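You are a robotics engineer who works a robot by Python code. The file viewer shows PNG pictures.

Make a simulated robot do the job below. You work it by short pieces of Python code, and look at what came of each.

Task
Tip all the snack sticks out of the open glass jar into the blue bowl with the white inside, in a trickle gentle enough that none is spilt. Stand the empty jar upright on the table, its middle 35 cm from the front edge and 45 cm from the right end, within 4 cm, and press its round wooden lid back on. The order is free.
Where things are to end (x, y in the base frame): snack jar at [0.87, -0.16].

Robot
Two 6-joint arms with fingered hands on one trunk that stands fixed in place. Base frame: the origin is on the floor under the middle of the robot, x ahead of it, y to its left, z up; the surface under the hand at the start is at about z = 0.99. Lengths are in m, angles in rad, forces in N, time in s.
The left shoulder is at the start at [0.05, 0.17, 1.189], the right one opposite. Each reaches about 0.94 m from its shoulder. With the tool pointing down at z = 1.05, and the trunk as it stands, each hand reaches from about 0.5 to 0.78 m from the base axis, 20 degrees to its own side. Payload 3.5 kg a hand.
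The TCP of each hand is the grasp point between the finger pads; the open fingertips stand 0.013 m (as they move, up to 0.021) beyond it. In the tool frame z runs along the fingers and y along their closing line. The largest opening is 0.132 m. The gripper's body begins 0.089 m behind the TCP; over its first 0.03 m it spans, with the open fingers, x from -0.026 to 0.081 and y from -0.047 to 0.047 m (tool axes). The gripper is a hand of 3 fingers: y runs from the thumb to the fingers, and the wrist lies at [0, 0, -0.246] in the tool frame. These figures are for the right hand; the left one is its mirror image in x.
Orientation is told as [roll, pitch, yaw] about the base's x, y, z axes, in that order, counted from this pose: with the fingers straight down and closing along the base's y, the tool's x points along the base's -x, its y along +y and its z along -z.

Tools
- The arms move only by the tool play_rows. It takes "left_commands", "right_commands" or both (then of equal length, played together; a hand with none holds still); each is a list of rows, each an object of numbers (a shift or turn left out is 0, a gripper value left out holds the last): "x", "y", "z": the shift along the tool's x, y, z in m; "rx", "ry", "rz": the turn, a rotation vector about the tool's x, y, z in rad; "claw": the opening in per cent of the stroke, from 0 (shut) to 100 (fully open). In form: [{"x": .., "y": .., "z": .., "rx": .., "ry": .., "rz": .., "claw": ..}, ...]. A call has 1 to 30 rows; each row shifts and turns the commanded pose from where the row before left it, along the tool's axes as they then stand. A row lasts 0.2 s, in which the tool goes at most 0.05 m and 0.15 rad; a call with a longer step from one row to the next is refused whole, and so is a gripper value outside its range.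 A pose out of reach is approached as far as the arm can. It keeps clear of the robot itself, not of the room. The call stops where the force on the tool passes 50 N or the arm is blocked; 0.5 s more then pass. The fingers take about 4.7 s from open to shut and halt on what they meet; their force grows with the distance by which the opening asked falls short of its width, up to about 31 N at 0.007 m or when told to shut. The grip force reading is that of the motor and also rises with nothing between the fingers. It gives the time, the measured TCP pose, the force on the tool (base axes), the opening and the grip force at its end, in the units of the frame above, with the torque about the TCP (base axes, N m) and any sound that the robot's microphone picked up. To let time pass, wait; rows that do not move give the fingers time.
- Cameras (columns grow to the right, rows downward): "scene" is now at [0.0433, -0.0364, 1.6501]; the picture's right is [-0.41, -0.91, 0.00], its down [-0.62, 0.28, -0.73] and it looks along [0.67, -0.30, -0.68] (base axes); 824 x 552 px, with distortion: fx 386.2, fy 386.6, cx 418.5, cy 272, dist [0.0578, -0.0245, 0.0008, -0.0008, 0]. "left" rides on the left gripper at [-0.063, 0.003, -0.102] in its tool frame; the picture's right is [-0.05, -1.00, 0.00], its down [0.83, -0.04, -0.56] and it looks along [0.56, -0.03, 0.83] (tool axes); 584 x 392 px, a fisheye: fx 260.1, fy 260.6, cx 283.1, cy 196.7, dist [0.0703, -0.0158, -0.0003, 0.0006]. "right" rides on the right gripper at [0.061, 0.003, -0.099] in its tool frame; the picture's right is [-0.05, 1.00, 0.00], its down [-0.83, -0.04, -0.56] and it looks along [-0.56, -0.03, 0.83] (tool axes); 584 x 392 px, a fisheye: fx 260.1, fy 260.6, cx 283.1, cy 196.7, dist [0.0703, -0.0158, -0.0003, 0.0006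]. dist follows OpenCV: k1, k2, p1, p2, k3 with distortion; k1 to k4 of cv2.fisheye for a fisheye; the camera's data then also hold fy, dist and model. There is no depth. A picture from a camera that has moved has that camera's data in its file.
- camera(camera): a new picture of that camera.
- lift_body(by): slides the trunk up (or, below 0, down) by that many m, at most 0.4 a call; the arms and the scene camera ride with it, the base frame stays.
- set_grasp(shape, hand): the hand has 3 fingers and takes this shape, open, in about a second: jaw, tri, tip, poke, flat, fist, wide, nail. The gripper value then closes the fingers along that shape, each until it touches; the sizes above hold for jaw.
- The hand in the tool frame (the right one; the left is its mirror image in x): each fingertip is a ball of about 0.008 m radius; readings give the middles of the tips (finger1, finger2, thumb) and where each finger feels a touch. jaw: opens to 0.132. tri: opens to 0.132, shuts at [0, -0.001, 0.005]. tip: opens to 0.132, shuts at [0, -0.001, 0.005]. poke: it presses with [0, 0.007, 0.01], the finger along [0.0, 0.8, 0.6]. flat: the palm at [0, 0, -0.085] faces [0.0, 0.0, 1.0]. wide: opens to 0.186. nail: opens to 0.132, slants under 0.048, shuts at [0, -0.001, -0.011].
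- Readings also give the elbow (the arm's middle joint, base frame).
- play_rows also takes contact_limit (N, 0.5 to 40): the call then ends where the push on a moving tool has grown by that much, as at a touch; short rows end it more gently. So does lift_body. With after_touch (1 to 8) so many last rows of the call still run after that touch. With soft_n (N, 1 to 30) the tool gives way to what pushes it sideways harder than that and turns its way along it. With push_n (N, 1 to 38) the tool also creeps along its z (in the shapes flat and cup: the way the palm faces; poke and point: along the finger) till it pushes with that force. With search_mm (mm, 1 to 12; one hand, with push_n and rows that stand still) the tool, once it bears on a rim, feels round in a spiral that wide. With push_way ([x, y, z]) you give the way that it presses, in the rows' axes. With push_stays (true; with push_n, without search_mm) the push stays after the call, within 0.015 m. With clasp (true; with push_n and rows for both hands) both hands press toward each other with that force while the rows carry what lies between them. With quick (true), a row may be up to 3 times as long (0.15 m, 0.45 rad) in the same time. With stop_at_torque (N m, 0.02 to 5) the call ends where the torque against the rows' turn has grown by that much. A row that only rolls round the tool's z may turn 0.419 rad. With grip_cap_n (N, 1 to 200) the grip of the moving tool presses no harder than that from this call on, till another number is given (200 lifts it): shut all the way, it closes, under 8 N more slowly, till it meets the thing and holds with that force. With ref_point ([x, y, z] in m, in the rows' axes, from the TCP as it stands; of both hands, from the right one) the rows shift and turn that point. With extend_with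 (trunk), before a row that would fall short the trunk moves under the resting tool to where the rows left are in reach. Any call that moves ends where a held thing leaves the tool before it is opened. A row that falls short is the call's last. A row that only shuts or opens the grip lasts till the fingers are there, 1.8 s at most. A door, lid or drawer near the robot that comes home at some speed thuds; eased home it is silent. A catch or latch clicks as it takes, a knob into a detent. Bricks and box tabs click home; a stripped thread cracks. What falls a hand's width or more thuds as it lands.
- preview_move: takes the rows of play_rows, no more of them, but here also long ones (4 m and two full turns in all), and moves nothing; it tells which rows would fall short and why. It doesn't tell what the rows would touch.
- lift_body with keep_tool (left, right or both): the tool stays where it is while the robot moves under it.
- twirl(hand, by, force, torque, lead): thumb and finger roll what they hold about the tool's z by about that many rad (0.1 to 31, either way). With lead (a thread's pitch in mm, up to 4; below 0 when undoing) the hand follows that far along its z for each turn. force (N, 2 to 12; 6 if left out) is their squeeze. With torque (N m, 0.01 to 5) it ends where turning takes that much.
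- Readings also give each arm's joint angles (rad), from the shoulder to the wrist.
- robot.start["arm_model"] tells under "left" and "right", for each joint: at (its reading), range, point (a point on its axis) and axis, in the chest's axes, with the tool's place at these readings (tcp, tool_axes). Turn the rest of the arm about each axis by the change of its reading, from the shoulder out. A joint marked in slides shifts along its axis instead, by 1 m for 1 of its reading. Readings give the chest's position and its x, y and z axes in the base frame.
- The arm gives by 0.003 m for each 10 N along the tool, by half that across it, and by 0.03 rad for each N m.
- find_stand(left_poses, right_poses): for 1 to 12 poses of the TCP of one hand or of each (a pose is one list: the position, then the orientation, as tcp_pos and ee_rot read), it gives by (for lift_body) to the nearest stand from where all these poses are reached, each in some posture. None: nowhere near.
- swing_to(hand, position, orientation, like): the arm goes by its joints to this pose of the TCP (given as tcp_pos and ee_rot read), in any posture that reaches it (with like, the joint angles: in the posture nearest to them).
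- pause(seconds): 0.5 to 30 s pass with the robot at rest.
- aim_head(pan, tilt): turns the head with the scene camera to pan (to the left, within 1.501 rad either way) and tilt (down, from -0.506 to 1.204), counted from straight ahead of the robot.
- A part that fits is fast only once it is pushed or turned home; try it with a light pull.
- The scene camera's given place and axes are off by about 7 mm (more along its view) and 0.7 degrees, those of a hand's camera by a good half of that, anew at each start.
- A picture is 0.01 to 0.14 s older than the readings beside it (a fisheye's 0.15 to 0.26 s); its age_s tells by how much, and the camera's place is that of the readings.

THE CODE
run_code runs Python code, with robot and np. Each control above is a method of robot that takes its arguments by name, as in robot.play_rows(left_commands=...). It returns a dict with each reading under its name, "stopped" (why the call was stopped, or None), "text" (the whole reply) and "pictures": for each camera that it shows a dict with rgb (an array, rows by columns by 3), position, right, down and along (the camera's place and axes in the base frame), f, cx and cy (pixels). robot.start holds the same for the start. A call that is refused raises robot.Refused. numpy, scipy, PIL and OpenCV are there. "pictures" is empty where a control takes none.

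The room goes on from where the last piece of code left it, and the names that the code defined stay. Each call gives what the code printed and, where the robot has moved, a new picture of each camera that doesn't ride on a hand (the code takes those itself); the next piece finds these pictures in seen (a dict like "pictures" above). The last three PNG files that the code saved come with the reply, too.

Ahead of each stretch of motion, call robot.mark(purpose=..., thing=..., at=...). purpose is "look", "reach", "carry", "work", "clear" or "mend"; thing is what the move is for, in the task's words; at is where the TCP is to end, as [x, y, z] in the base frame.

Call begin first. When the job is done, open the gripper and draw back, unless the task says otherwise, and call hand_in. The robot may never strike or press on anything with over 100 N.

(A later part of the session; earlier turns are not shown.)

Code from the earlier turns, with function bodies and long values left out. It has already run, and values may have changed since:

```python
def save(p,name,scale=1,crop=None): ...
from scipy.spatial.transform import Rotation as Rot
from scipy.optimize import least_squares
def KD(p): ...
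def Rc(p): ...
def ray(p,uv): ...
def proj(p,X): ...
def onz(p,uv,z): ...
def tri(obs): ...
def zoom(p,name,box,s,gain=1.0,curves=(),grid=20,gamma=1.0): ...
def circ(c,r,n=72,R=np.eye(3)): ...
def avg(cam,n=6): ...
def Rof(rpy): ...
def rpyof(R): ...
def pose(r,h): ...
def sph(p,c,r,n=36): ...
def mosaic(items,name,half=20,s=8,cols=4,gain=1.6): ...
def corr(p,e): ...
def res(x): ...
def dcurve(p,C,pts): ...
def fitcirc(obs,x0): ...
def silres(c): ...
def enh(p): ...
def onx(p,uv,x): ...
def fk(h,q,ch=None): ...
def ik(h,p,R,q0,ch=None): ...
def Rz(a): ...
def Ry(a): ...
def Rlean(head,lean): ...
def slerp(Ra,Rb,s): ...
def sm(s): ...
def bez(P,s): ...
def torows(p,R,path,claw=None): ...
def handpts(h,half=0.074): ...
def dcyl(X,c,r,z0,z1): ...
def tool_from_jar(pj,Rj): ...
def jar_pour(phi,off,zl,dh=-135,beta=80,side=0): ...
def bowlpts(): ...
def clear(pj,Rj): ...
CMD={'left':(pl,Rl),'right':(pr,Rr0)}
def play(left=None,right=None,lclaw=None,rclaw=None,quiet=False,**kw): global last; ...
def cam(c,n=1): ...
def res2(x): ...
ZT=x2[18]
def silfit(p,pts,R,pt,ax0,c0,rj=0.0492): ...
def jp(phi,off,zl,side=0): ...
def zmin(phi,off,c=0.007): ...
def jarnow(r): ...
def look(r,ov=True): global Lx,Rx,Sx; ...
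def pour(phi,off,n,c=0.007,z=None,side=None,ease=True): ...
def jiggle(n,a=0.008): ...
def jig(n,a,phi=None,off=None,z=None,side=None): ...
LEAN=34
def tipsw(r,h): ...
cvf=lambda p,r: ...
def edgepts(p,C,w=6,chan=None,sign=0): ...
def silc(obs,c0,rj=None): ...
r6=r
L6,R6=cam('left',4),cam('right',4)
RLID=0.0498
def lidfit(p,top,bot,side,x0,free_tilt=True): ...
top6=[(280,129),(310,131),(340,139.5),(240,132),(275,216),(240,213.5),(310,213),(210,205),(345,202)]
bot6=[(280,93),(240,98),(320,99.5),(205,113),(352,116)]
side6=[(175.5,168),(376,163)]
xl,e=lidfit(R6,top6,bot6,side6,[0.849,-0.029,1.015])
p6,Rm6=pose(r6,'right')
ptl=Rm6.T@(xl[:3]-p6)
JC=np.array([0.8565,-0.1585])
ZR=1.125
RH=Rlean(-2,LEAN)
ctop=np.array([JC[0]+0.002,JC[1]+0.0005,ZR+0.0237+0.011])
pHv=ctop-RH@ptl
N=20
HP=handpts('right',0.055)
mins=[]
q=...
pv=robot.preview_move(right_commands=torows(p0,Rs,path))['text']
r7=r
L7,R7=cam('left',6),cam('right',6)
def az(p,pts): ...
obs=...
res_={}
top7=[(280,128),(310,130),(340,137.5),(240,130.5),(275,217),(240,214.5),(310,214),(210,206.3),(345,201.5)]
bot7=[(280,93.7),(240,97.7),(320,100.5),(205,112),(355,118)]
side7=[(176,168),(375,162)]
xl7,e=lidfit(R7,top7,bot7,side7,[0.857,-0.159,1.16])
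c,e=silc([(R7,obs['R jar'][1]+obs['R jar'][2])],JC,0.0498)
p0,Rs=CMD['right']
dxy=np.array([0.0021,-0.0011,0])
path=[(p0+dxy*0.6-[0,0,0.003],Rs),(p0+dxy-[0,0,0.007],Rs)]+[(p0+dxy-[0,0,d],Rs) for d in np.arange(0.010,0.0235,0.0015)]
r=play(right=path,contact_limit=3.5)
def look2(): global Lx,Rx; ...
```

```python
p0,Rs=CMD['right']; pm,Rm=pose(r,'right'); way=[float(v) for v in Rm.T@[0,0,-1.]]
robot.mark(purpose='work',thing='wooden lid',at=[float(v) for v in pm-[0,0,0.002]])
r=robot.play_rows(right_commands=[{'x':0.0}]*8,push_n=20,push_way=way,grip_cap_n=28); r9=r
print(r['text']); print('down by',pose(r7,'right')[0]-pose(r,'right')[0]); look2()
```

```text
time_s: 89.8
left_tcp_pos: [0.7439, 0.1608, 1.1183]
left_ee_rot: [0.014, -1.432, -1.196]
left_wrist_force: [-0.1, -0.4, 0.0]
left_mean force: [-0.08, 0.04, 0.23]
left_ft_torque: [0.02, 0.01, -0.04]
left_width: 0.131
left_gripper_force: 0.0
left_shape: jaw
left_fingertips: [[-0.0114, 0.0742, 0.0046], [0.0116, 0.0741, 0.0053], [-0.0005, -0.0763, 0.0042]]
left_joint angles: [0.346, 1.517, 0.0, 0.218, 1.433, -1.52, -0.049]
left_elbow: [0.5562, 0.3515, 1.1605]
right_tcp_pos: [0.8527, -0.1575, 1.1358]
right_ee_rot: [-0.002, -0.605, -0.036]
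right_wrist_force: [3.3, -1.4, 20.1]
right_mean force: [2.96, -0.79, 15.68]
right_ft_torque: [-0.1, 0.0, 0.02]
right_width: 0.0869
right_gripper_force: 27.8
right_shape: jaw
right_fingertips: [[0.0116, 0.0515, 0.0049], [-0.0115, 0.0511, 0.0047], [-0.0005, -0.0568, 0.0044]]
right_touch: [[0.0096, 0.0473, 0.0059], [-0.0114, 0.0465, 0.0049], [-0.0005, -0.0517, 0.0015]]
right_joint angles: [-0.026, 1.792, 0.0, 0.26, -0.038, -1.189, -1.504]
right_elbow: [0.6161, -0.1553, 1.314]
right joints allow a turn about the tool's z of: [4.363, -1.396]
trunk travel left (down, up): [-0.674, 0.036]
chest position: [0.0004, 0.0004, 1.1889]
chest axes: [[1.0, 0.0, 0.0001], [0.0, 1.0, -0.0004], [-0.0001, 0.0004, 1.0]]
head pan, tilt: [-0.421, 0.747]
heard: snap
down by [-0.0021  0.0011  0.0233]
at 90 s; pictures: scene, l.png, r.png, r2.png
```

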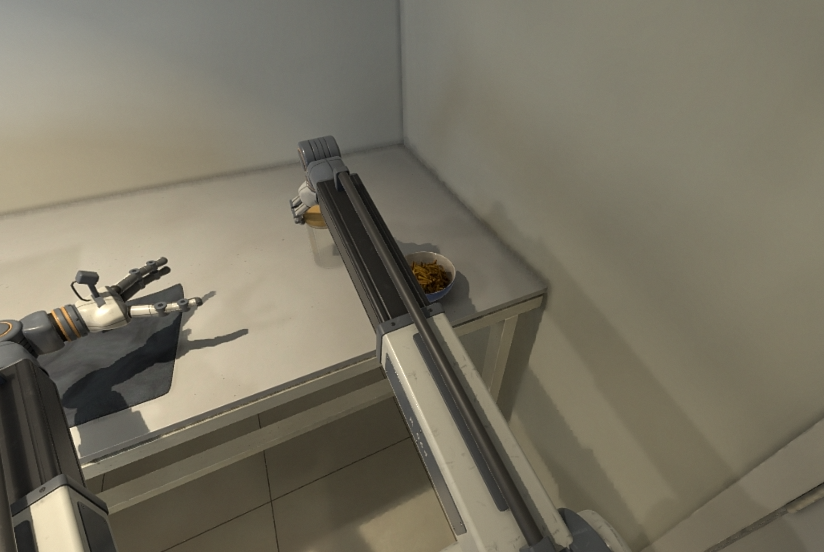

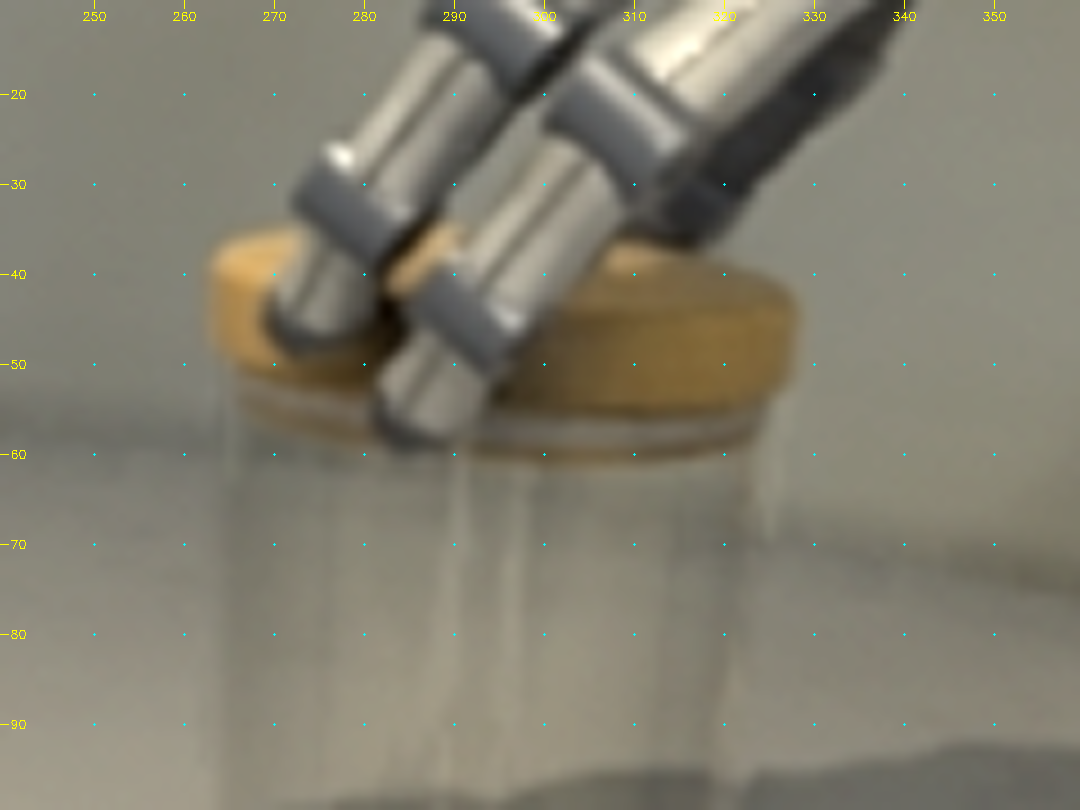

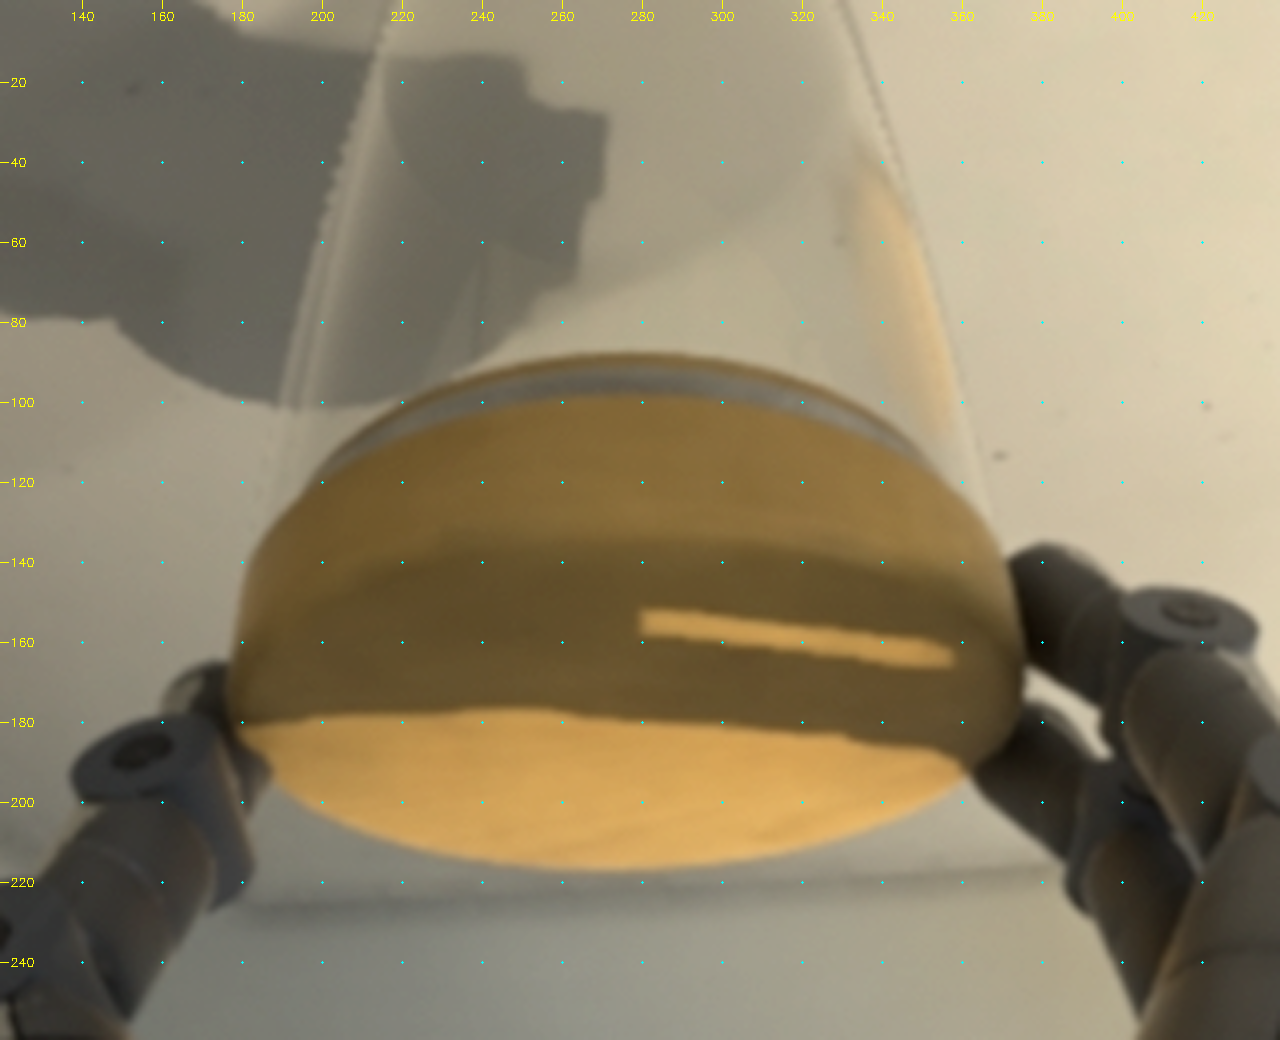

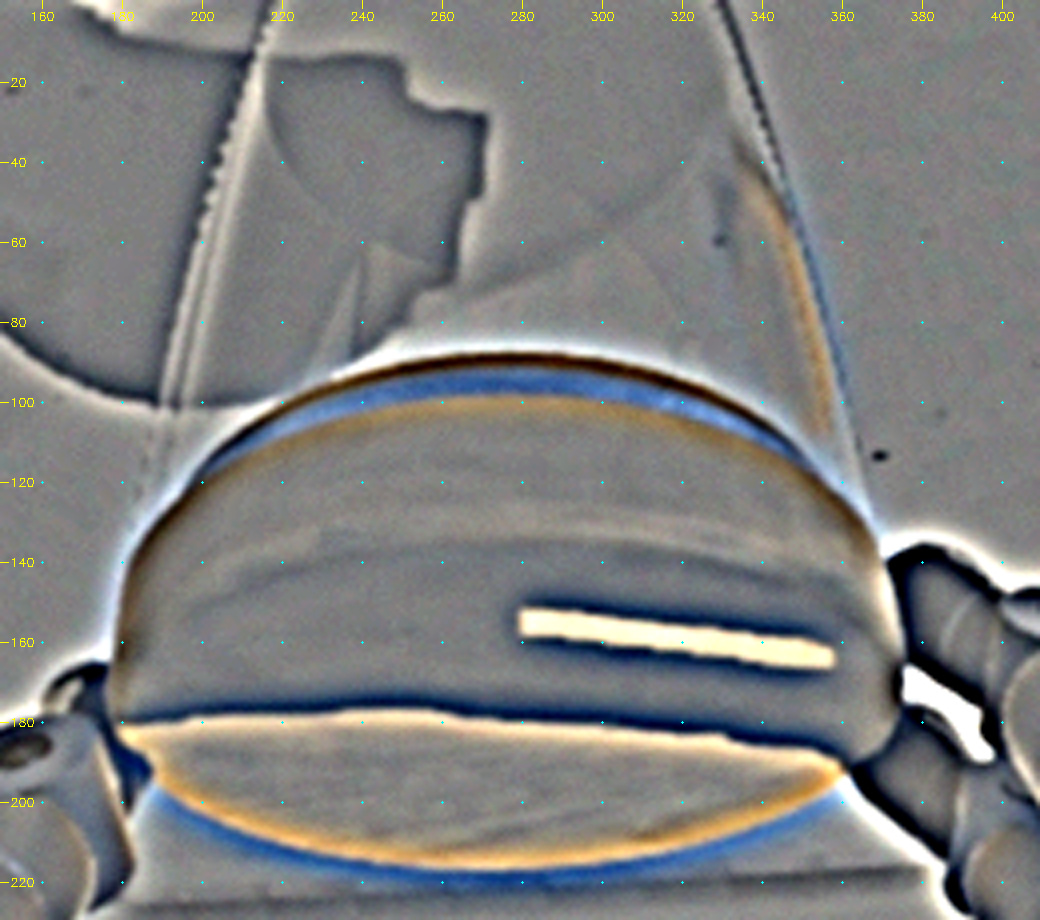

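```python
def rel(dw,n=2,still=3,**kw):
    t=RH.T@np.array(dw)/n
    r=robot.play_rows(right_commands=[dict(x=float(t[0]),y=float(t[1]),z=float(t[2]))]*n+[{'x':0.0}]*still,**kw)
    print(r['time_s'],r['right_tcp_pos'],r['right_ee_rot'],r.get('right_mean force'),r['stopped'],[l for l in r['text'].split('\n') if 'heard' in l]); return r
robot.mark(purpose='work',thing='wooden lid',at=[0.8527,-0.1575,1.139])
r=rel([0.0003,0,0.0075],3)
fz=r['right_mean force'][2]
if fz>-2.0:
    r=rel([0,0,min(0.005,(fz+3.0)*0.0004)],2)
look2()
```

```text
91.1 [0.8517, -0.1573, 1.1367] [-0.001, -0.598, -0.036] [-0.57, -0.47, 7.21] None []
92.2 [0.8517, -0.1572, 1.1371] [-0.002, -0.593, -0.038] [-0.16, -0.42, -0.39] None []
at 92 s; pictures: scene, l.png, r.png, r2.png
```

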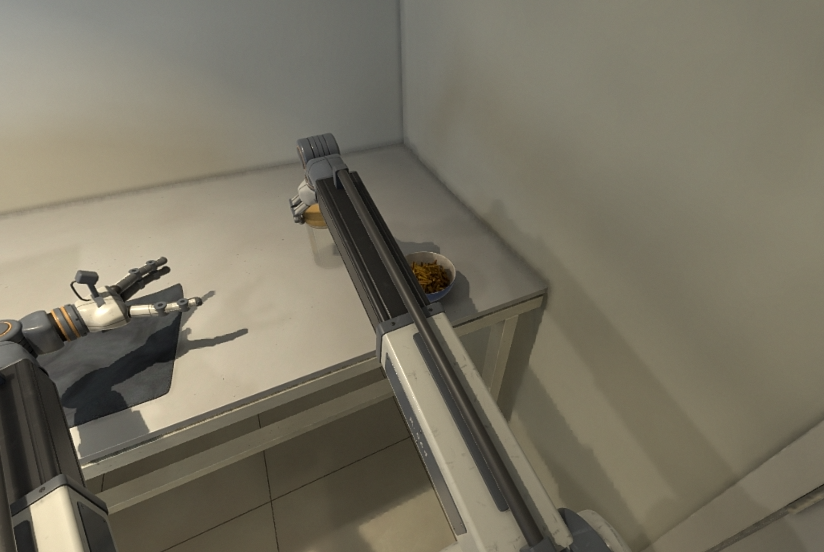

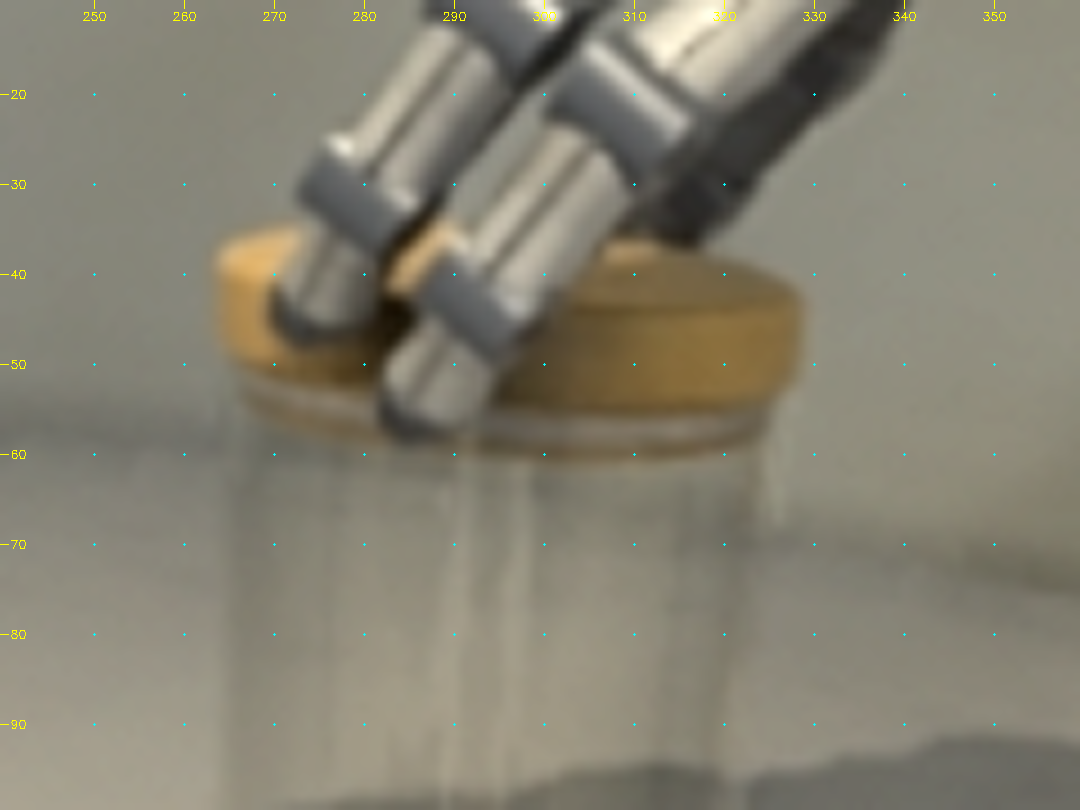

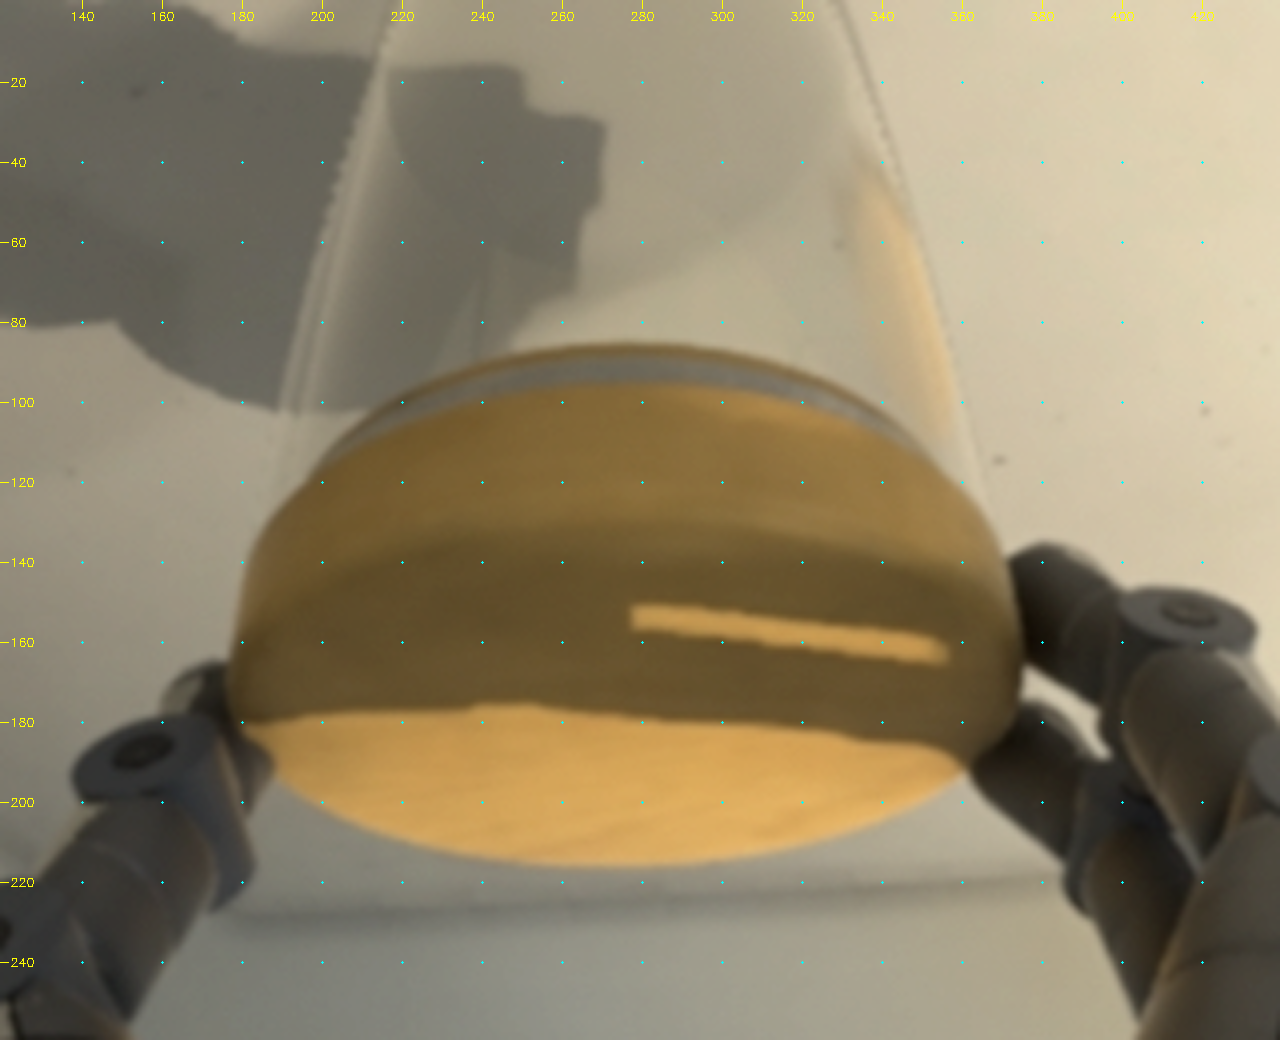

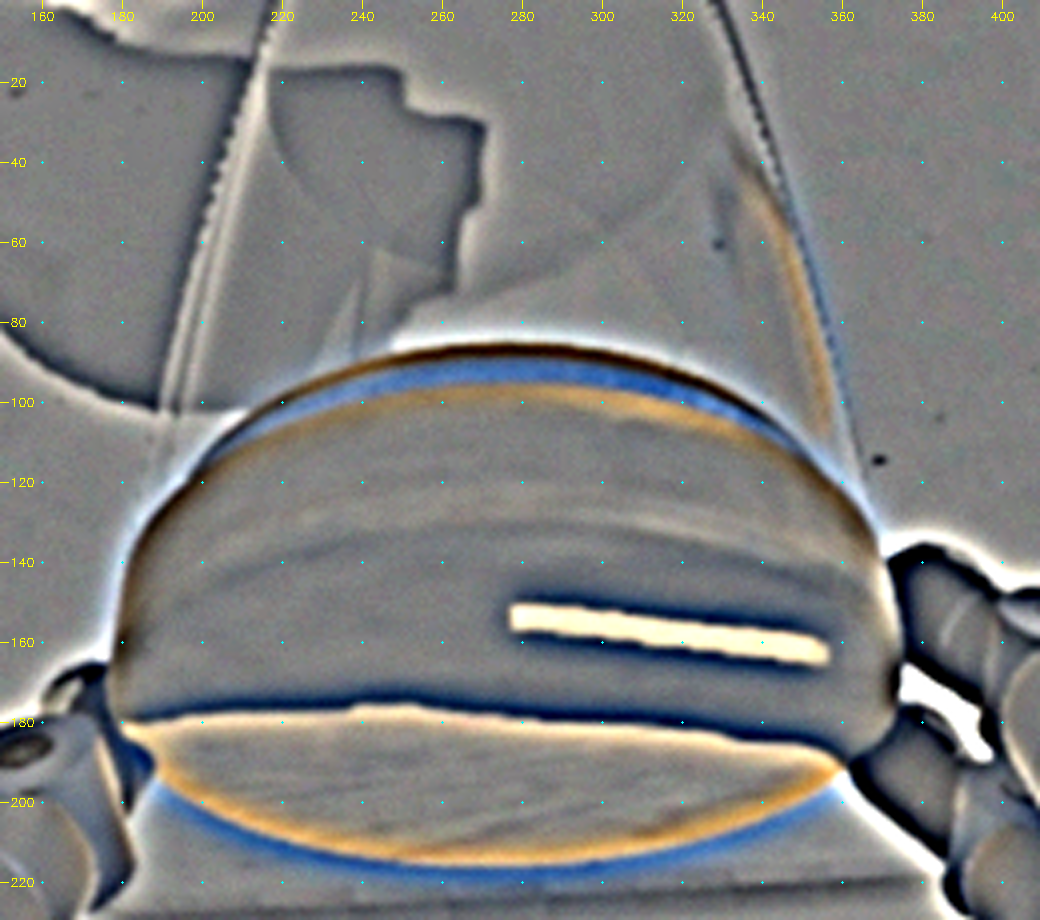

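```python
r=rel([0,0,0.0016],1,4)
```

```text
93.3 [0.8528, -0.1581, 1.1374] [0.0, -0.593, -0.038] [-0.31, -0.07, -3.55] None []
at 93 s; pictures: scene
```

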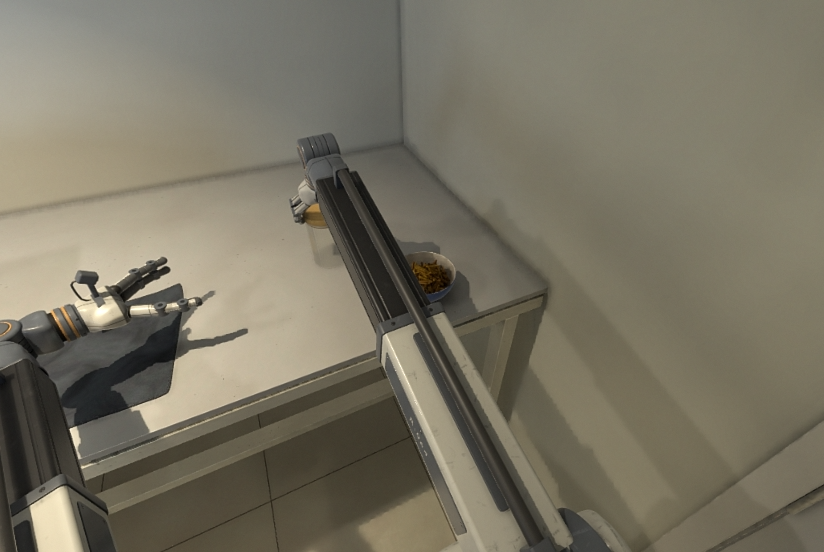

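```python
pm,Rm=pose(r,'right'); CMD['right']=(pm,Rm)
p1=pm-[0,0,0.0016]; pF=np.array([0.725,-0.16,1.20]); N=10
path=[(p1,Rm),(p1,Rm),(p1,Rm)]+[(bez([p1,p1+[-0.04,0,0.05],pF],sm(s)),Rm) for s in np.arange(1,N+1)/N]
assert robot.preview_move(right_commands=torows(pm,Rm,path))['text'].startswith('every row')
robot.mark(purpose='clear',thing='wooden lid',at=[float(v) for v in pF])
r=play(right=path,rclaw=[None,None,100]+[None]*N)
Sx,Lx,Rx=cam('scene',4),cam('left',4),cam('right',4)
zoom(Sx,'s.png',(150,130,600,552),2,1.4,grid=0); zoom(Lx,'l.png',(150,0,584,260),3,1.3,grid=0); zoom(Rx,'r.png',(0,0,584,392),2,1.4,[(circ([0.856,-0.159,0.992],0.05,40),(255,0,0))],grid=0)
```

```text
right err [0.0012 0.0005 0.0003] [-0.0009 -0.003   0.0014]
time_s: 97.2
left_tcp_pos: [0.7442, 0.1597, 1.1194]
left_ee_rot: [0.006, -1.43, -1.188]
left_wrist_force: [-0.7, -0.3, -0.7]
left_ft_torque: [0.0, 0.02, 0.01]
left_width: 0.131
left_gripper_force: 0.0
left_shape: jaw
left_fingertips: [[-0.0114, 0.0742, 0.0046], [0.0116, 0.0741, 0.0053], [-0.0005, -0.0763, 0.0042]]
left_joint angles: [0.346, 1.517, 0.0, 0.218, 1.433, -1.52, -0.049]
left_elbow: [0.5553, 0.3513, 1.1573]
right_tcp_pos: [0.7262, -0.1595, 1.2003]
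right_ee_rot: [-0.001, -0.596, -0.036]
right_wrist_force: [1.4, 0.0, -0.5]
right_ft_torque: [-0.03, -0.01, 0.0]
right_width: 0.1313
right_gripper_force: 0.0
right_shape: jaw
right_fingertips: [[0.0121, 0.0741, 0.0044], [-0.0118, 0.074, 0.0052], [-0.0002, -0.0752, 0.0044]]
right_joint angles: [-0.03, 1.957, 0.0, 0.159, -0.038, -1.361, -1.508]
right_elbow: [0.495, -0.1589, 1.3675]
right joints allow a turn about the tool's z of: [4.363, -1.396]
trunk travel left (down, up): [-0.674, 0.036]
chest position: [0.0021, 0.0, 1.1884]
chest axes: [[1.0, 0.0, -0.0011], [0.0, 1.0, -0.0002], [0.0011, 0.0002, 1.0]]
head pan, tilt: [-0.421, 0.747]
at 97 s; pictures: scene, s.png, l.png, r.png
```

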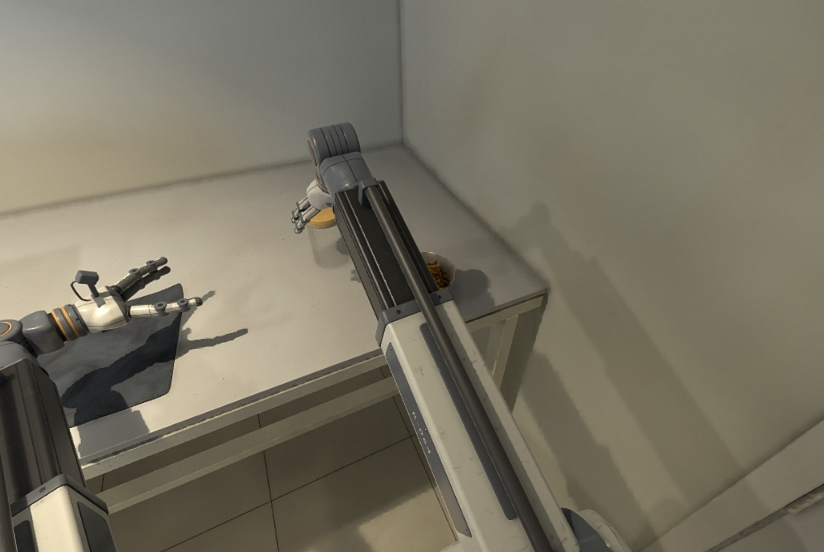

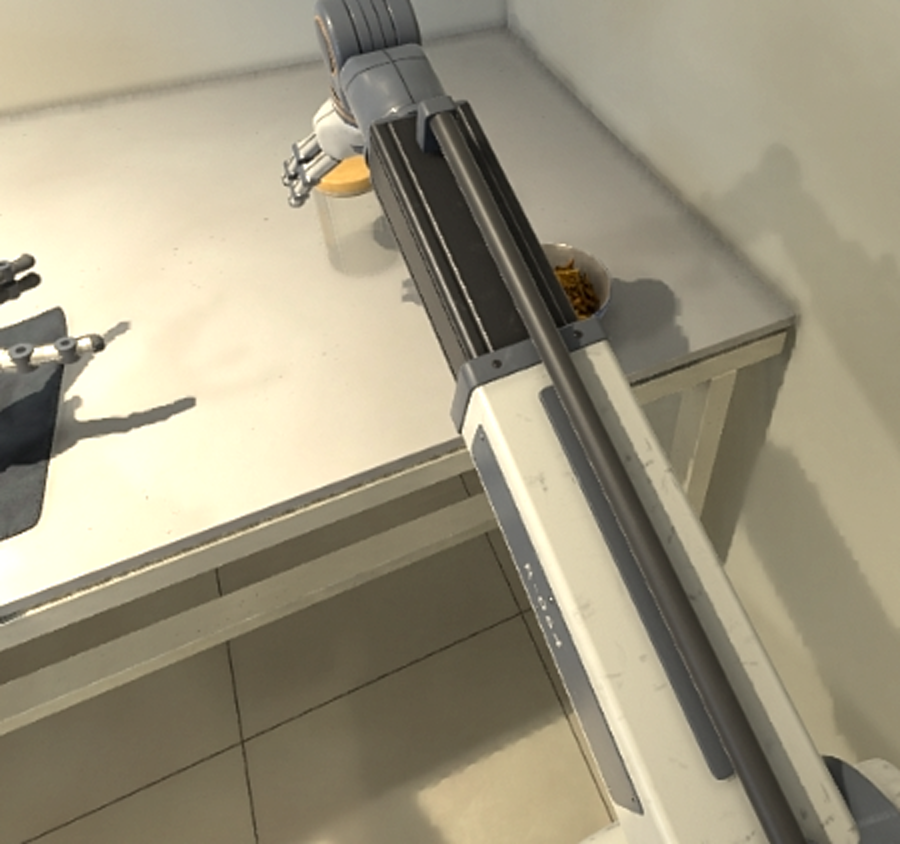

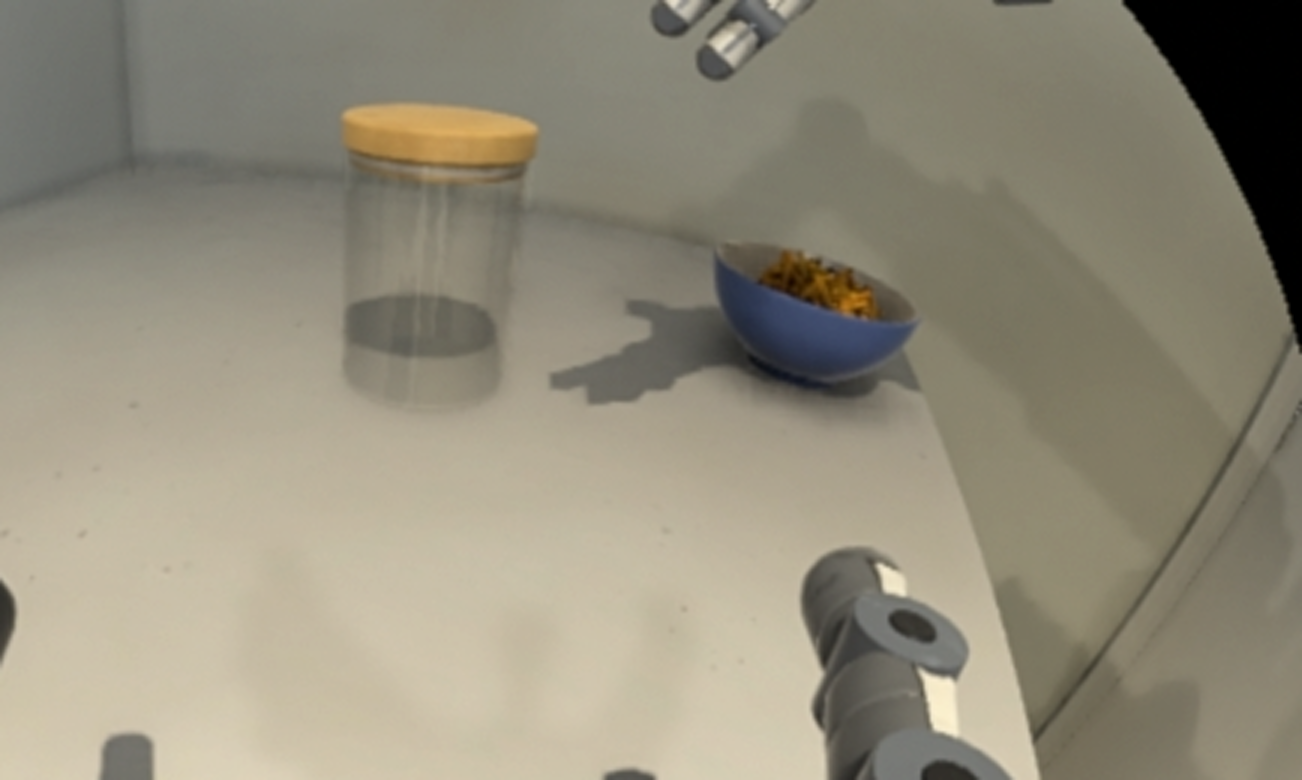

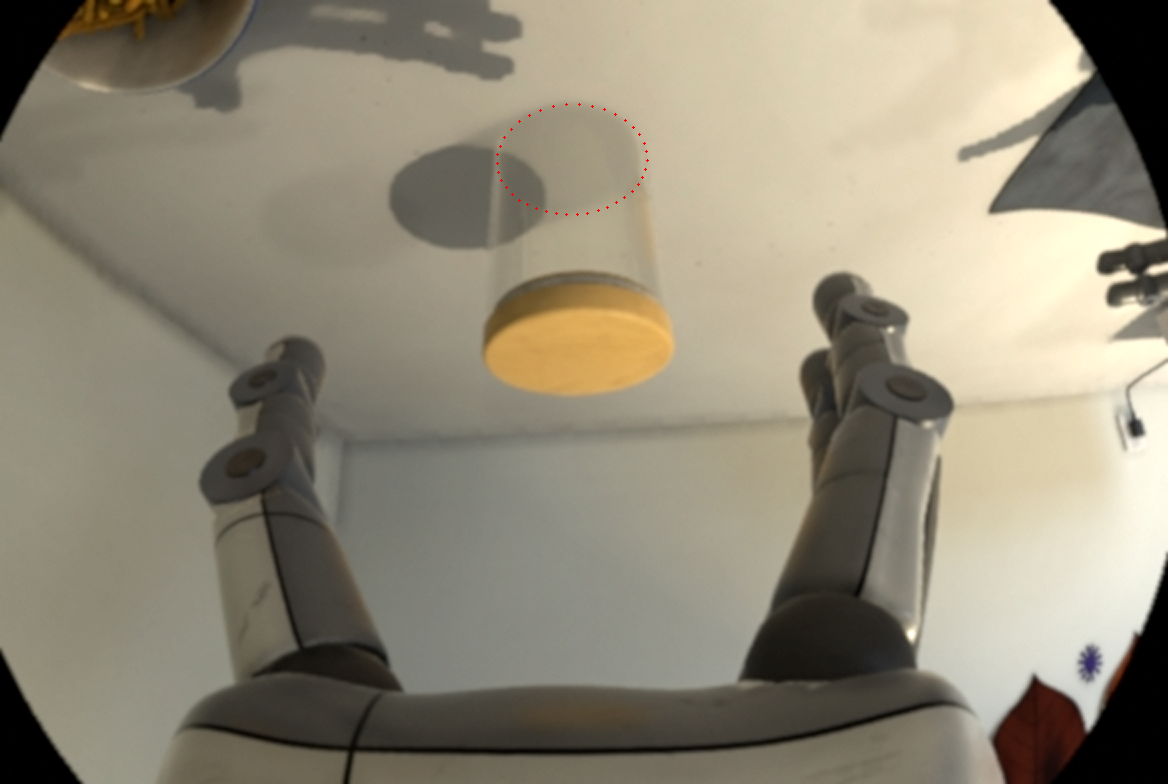

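Request:
hand_in()

```text
Handed in.
```

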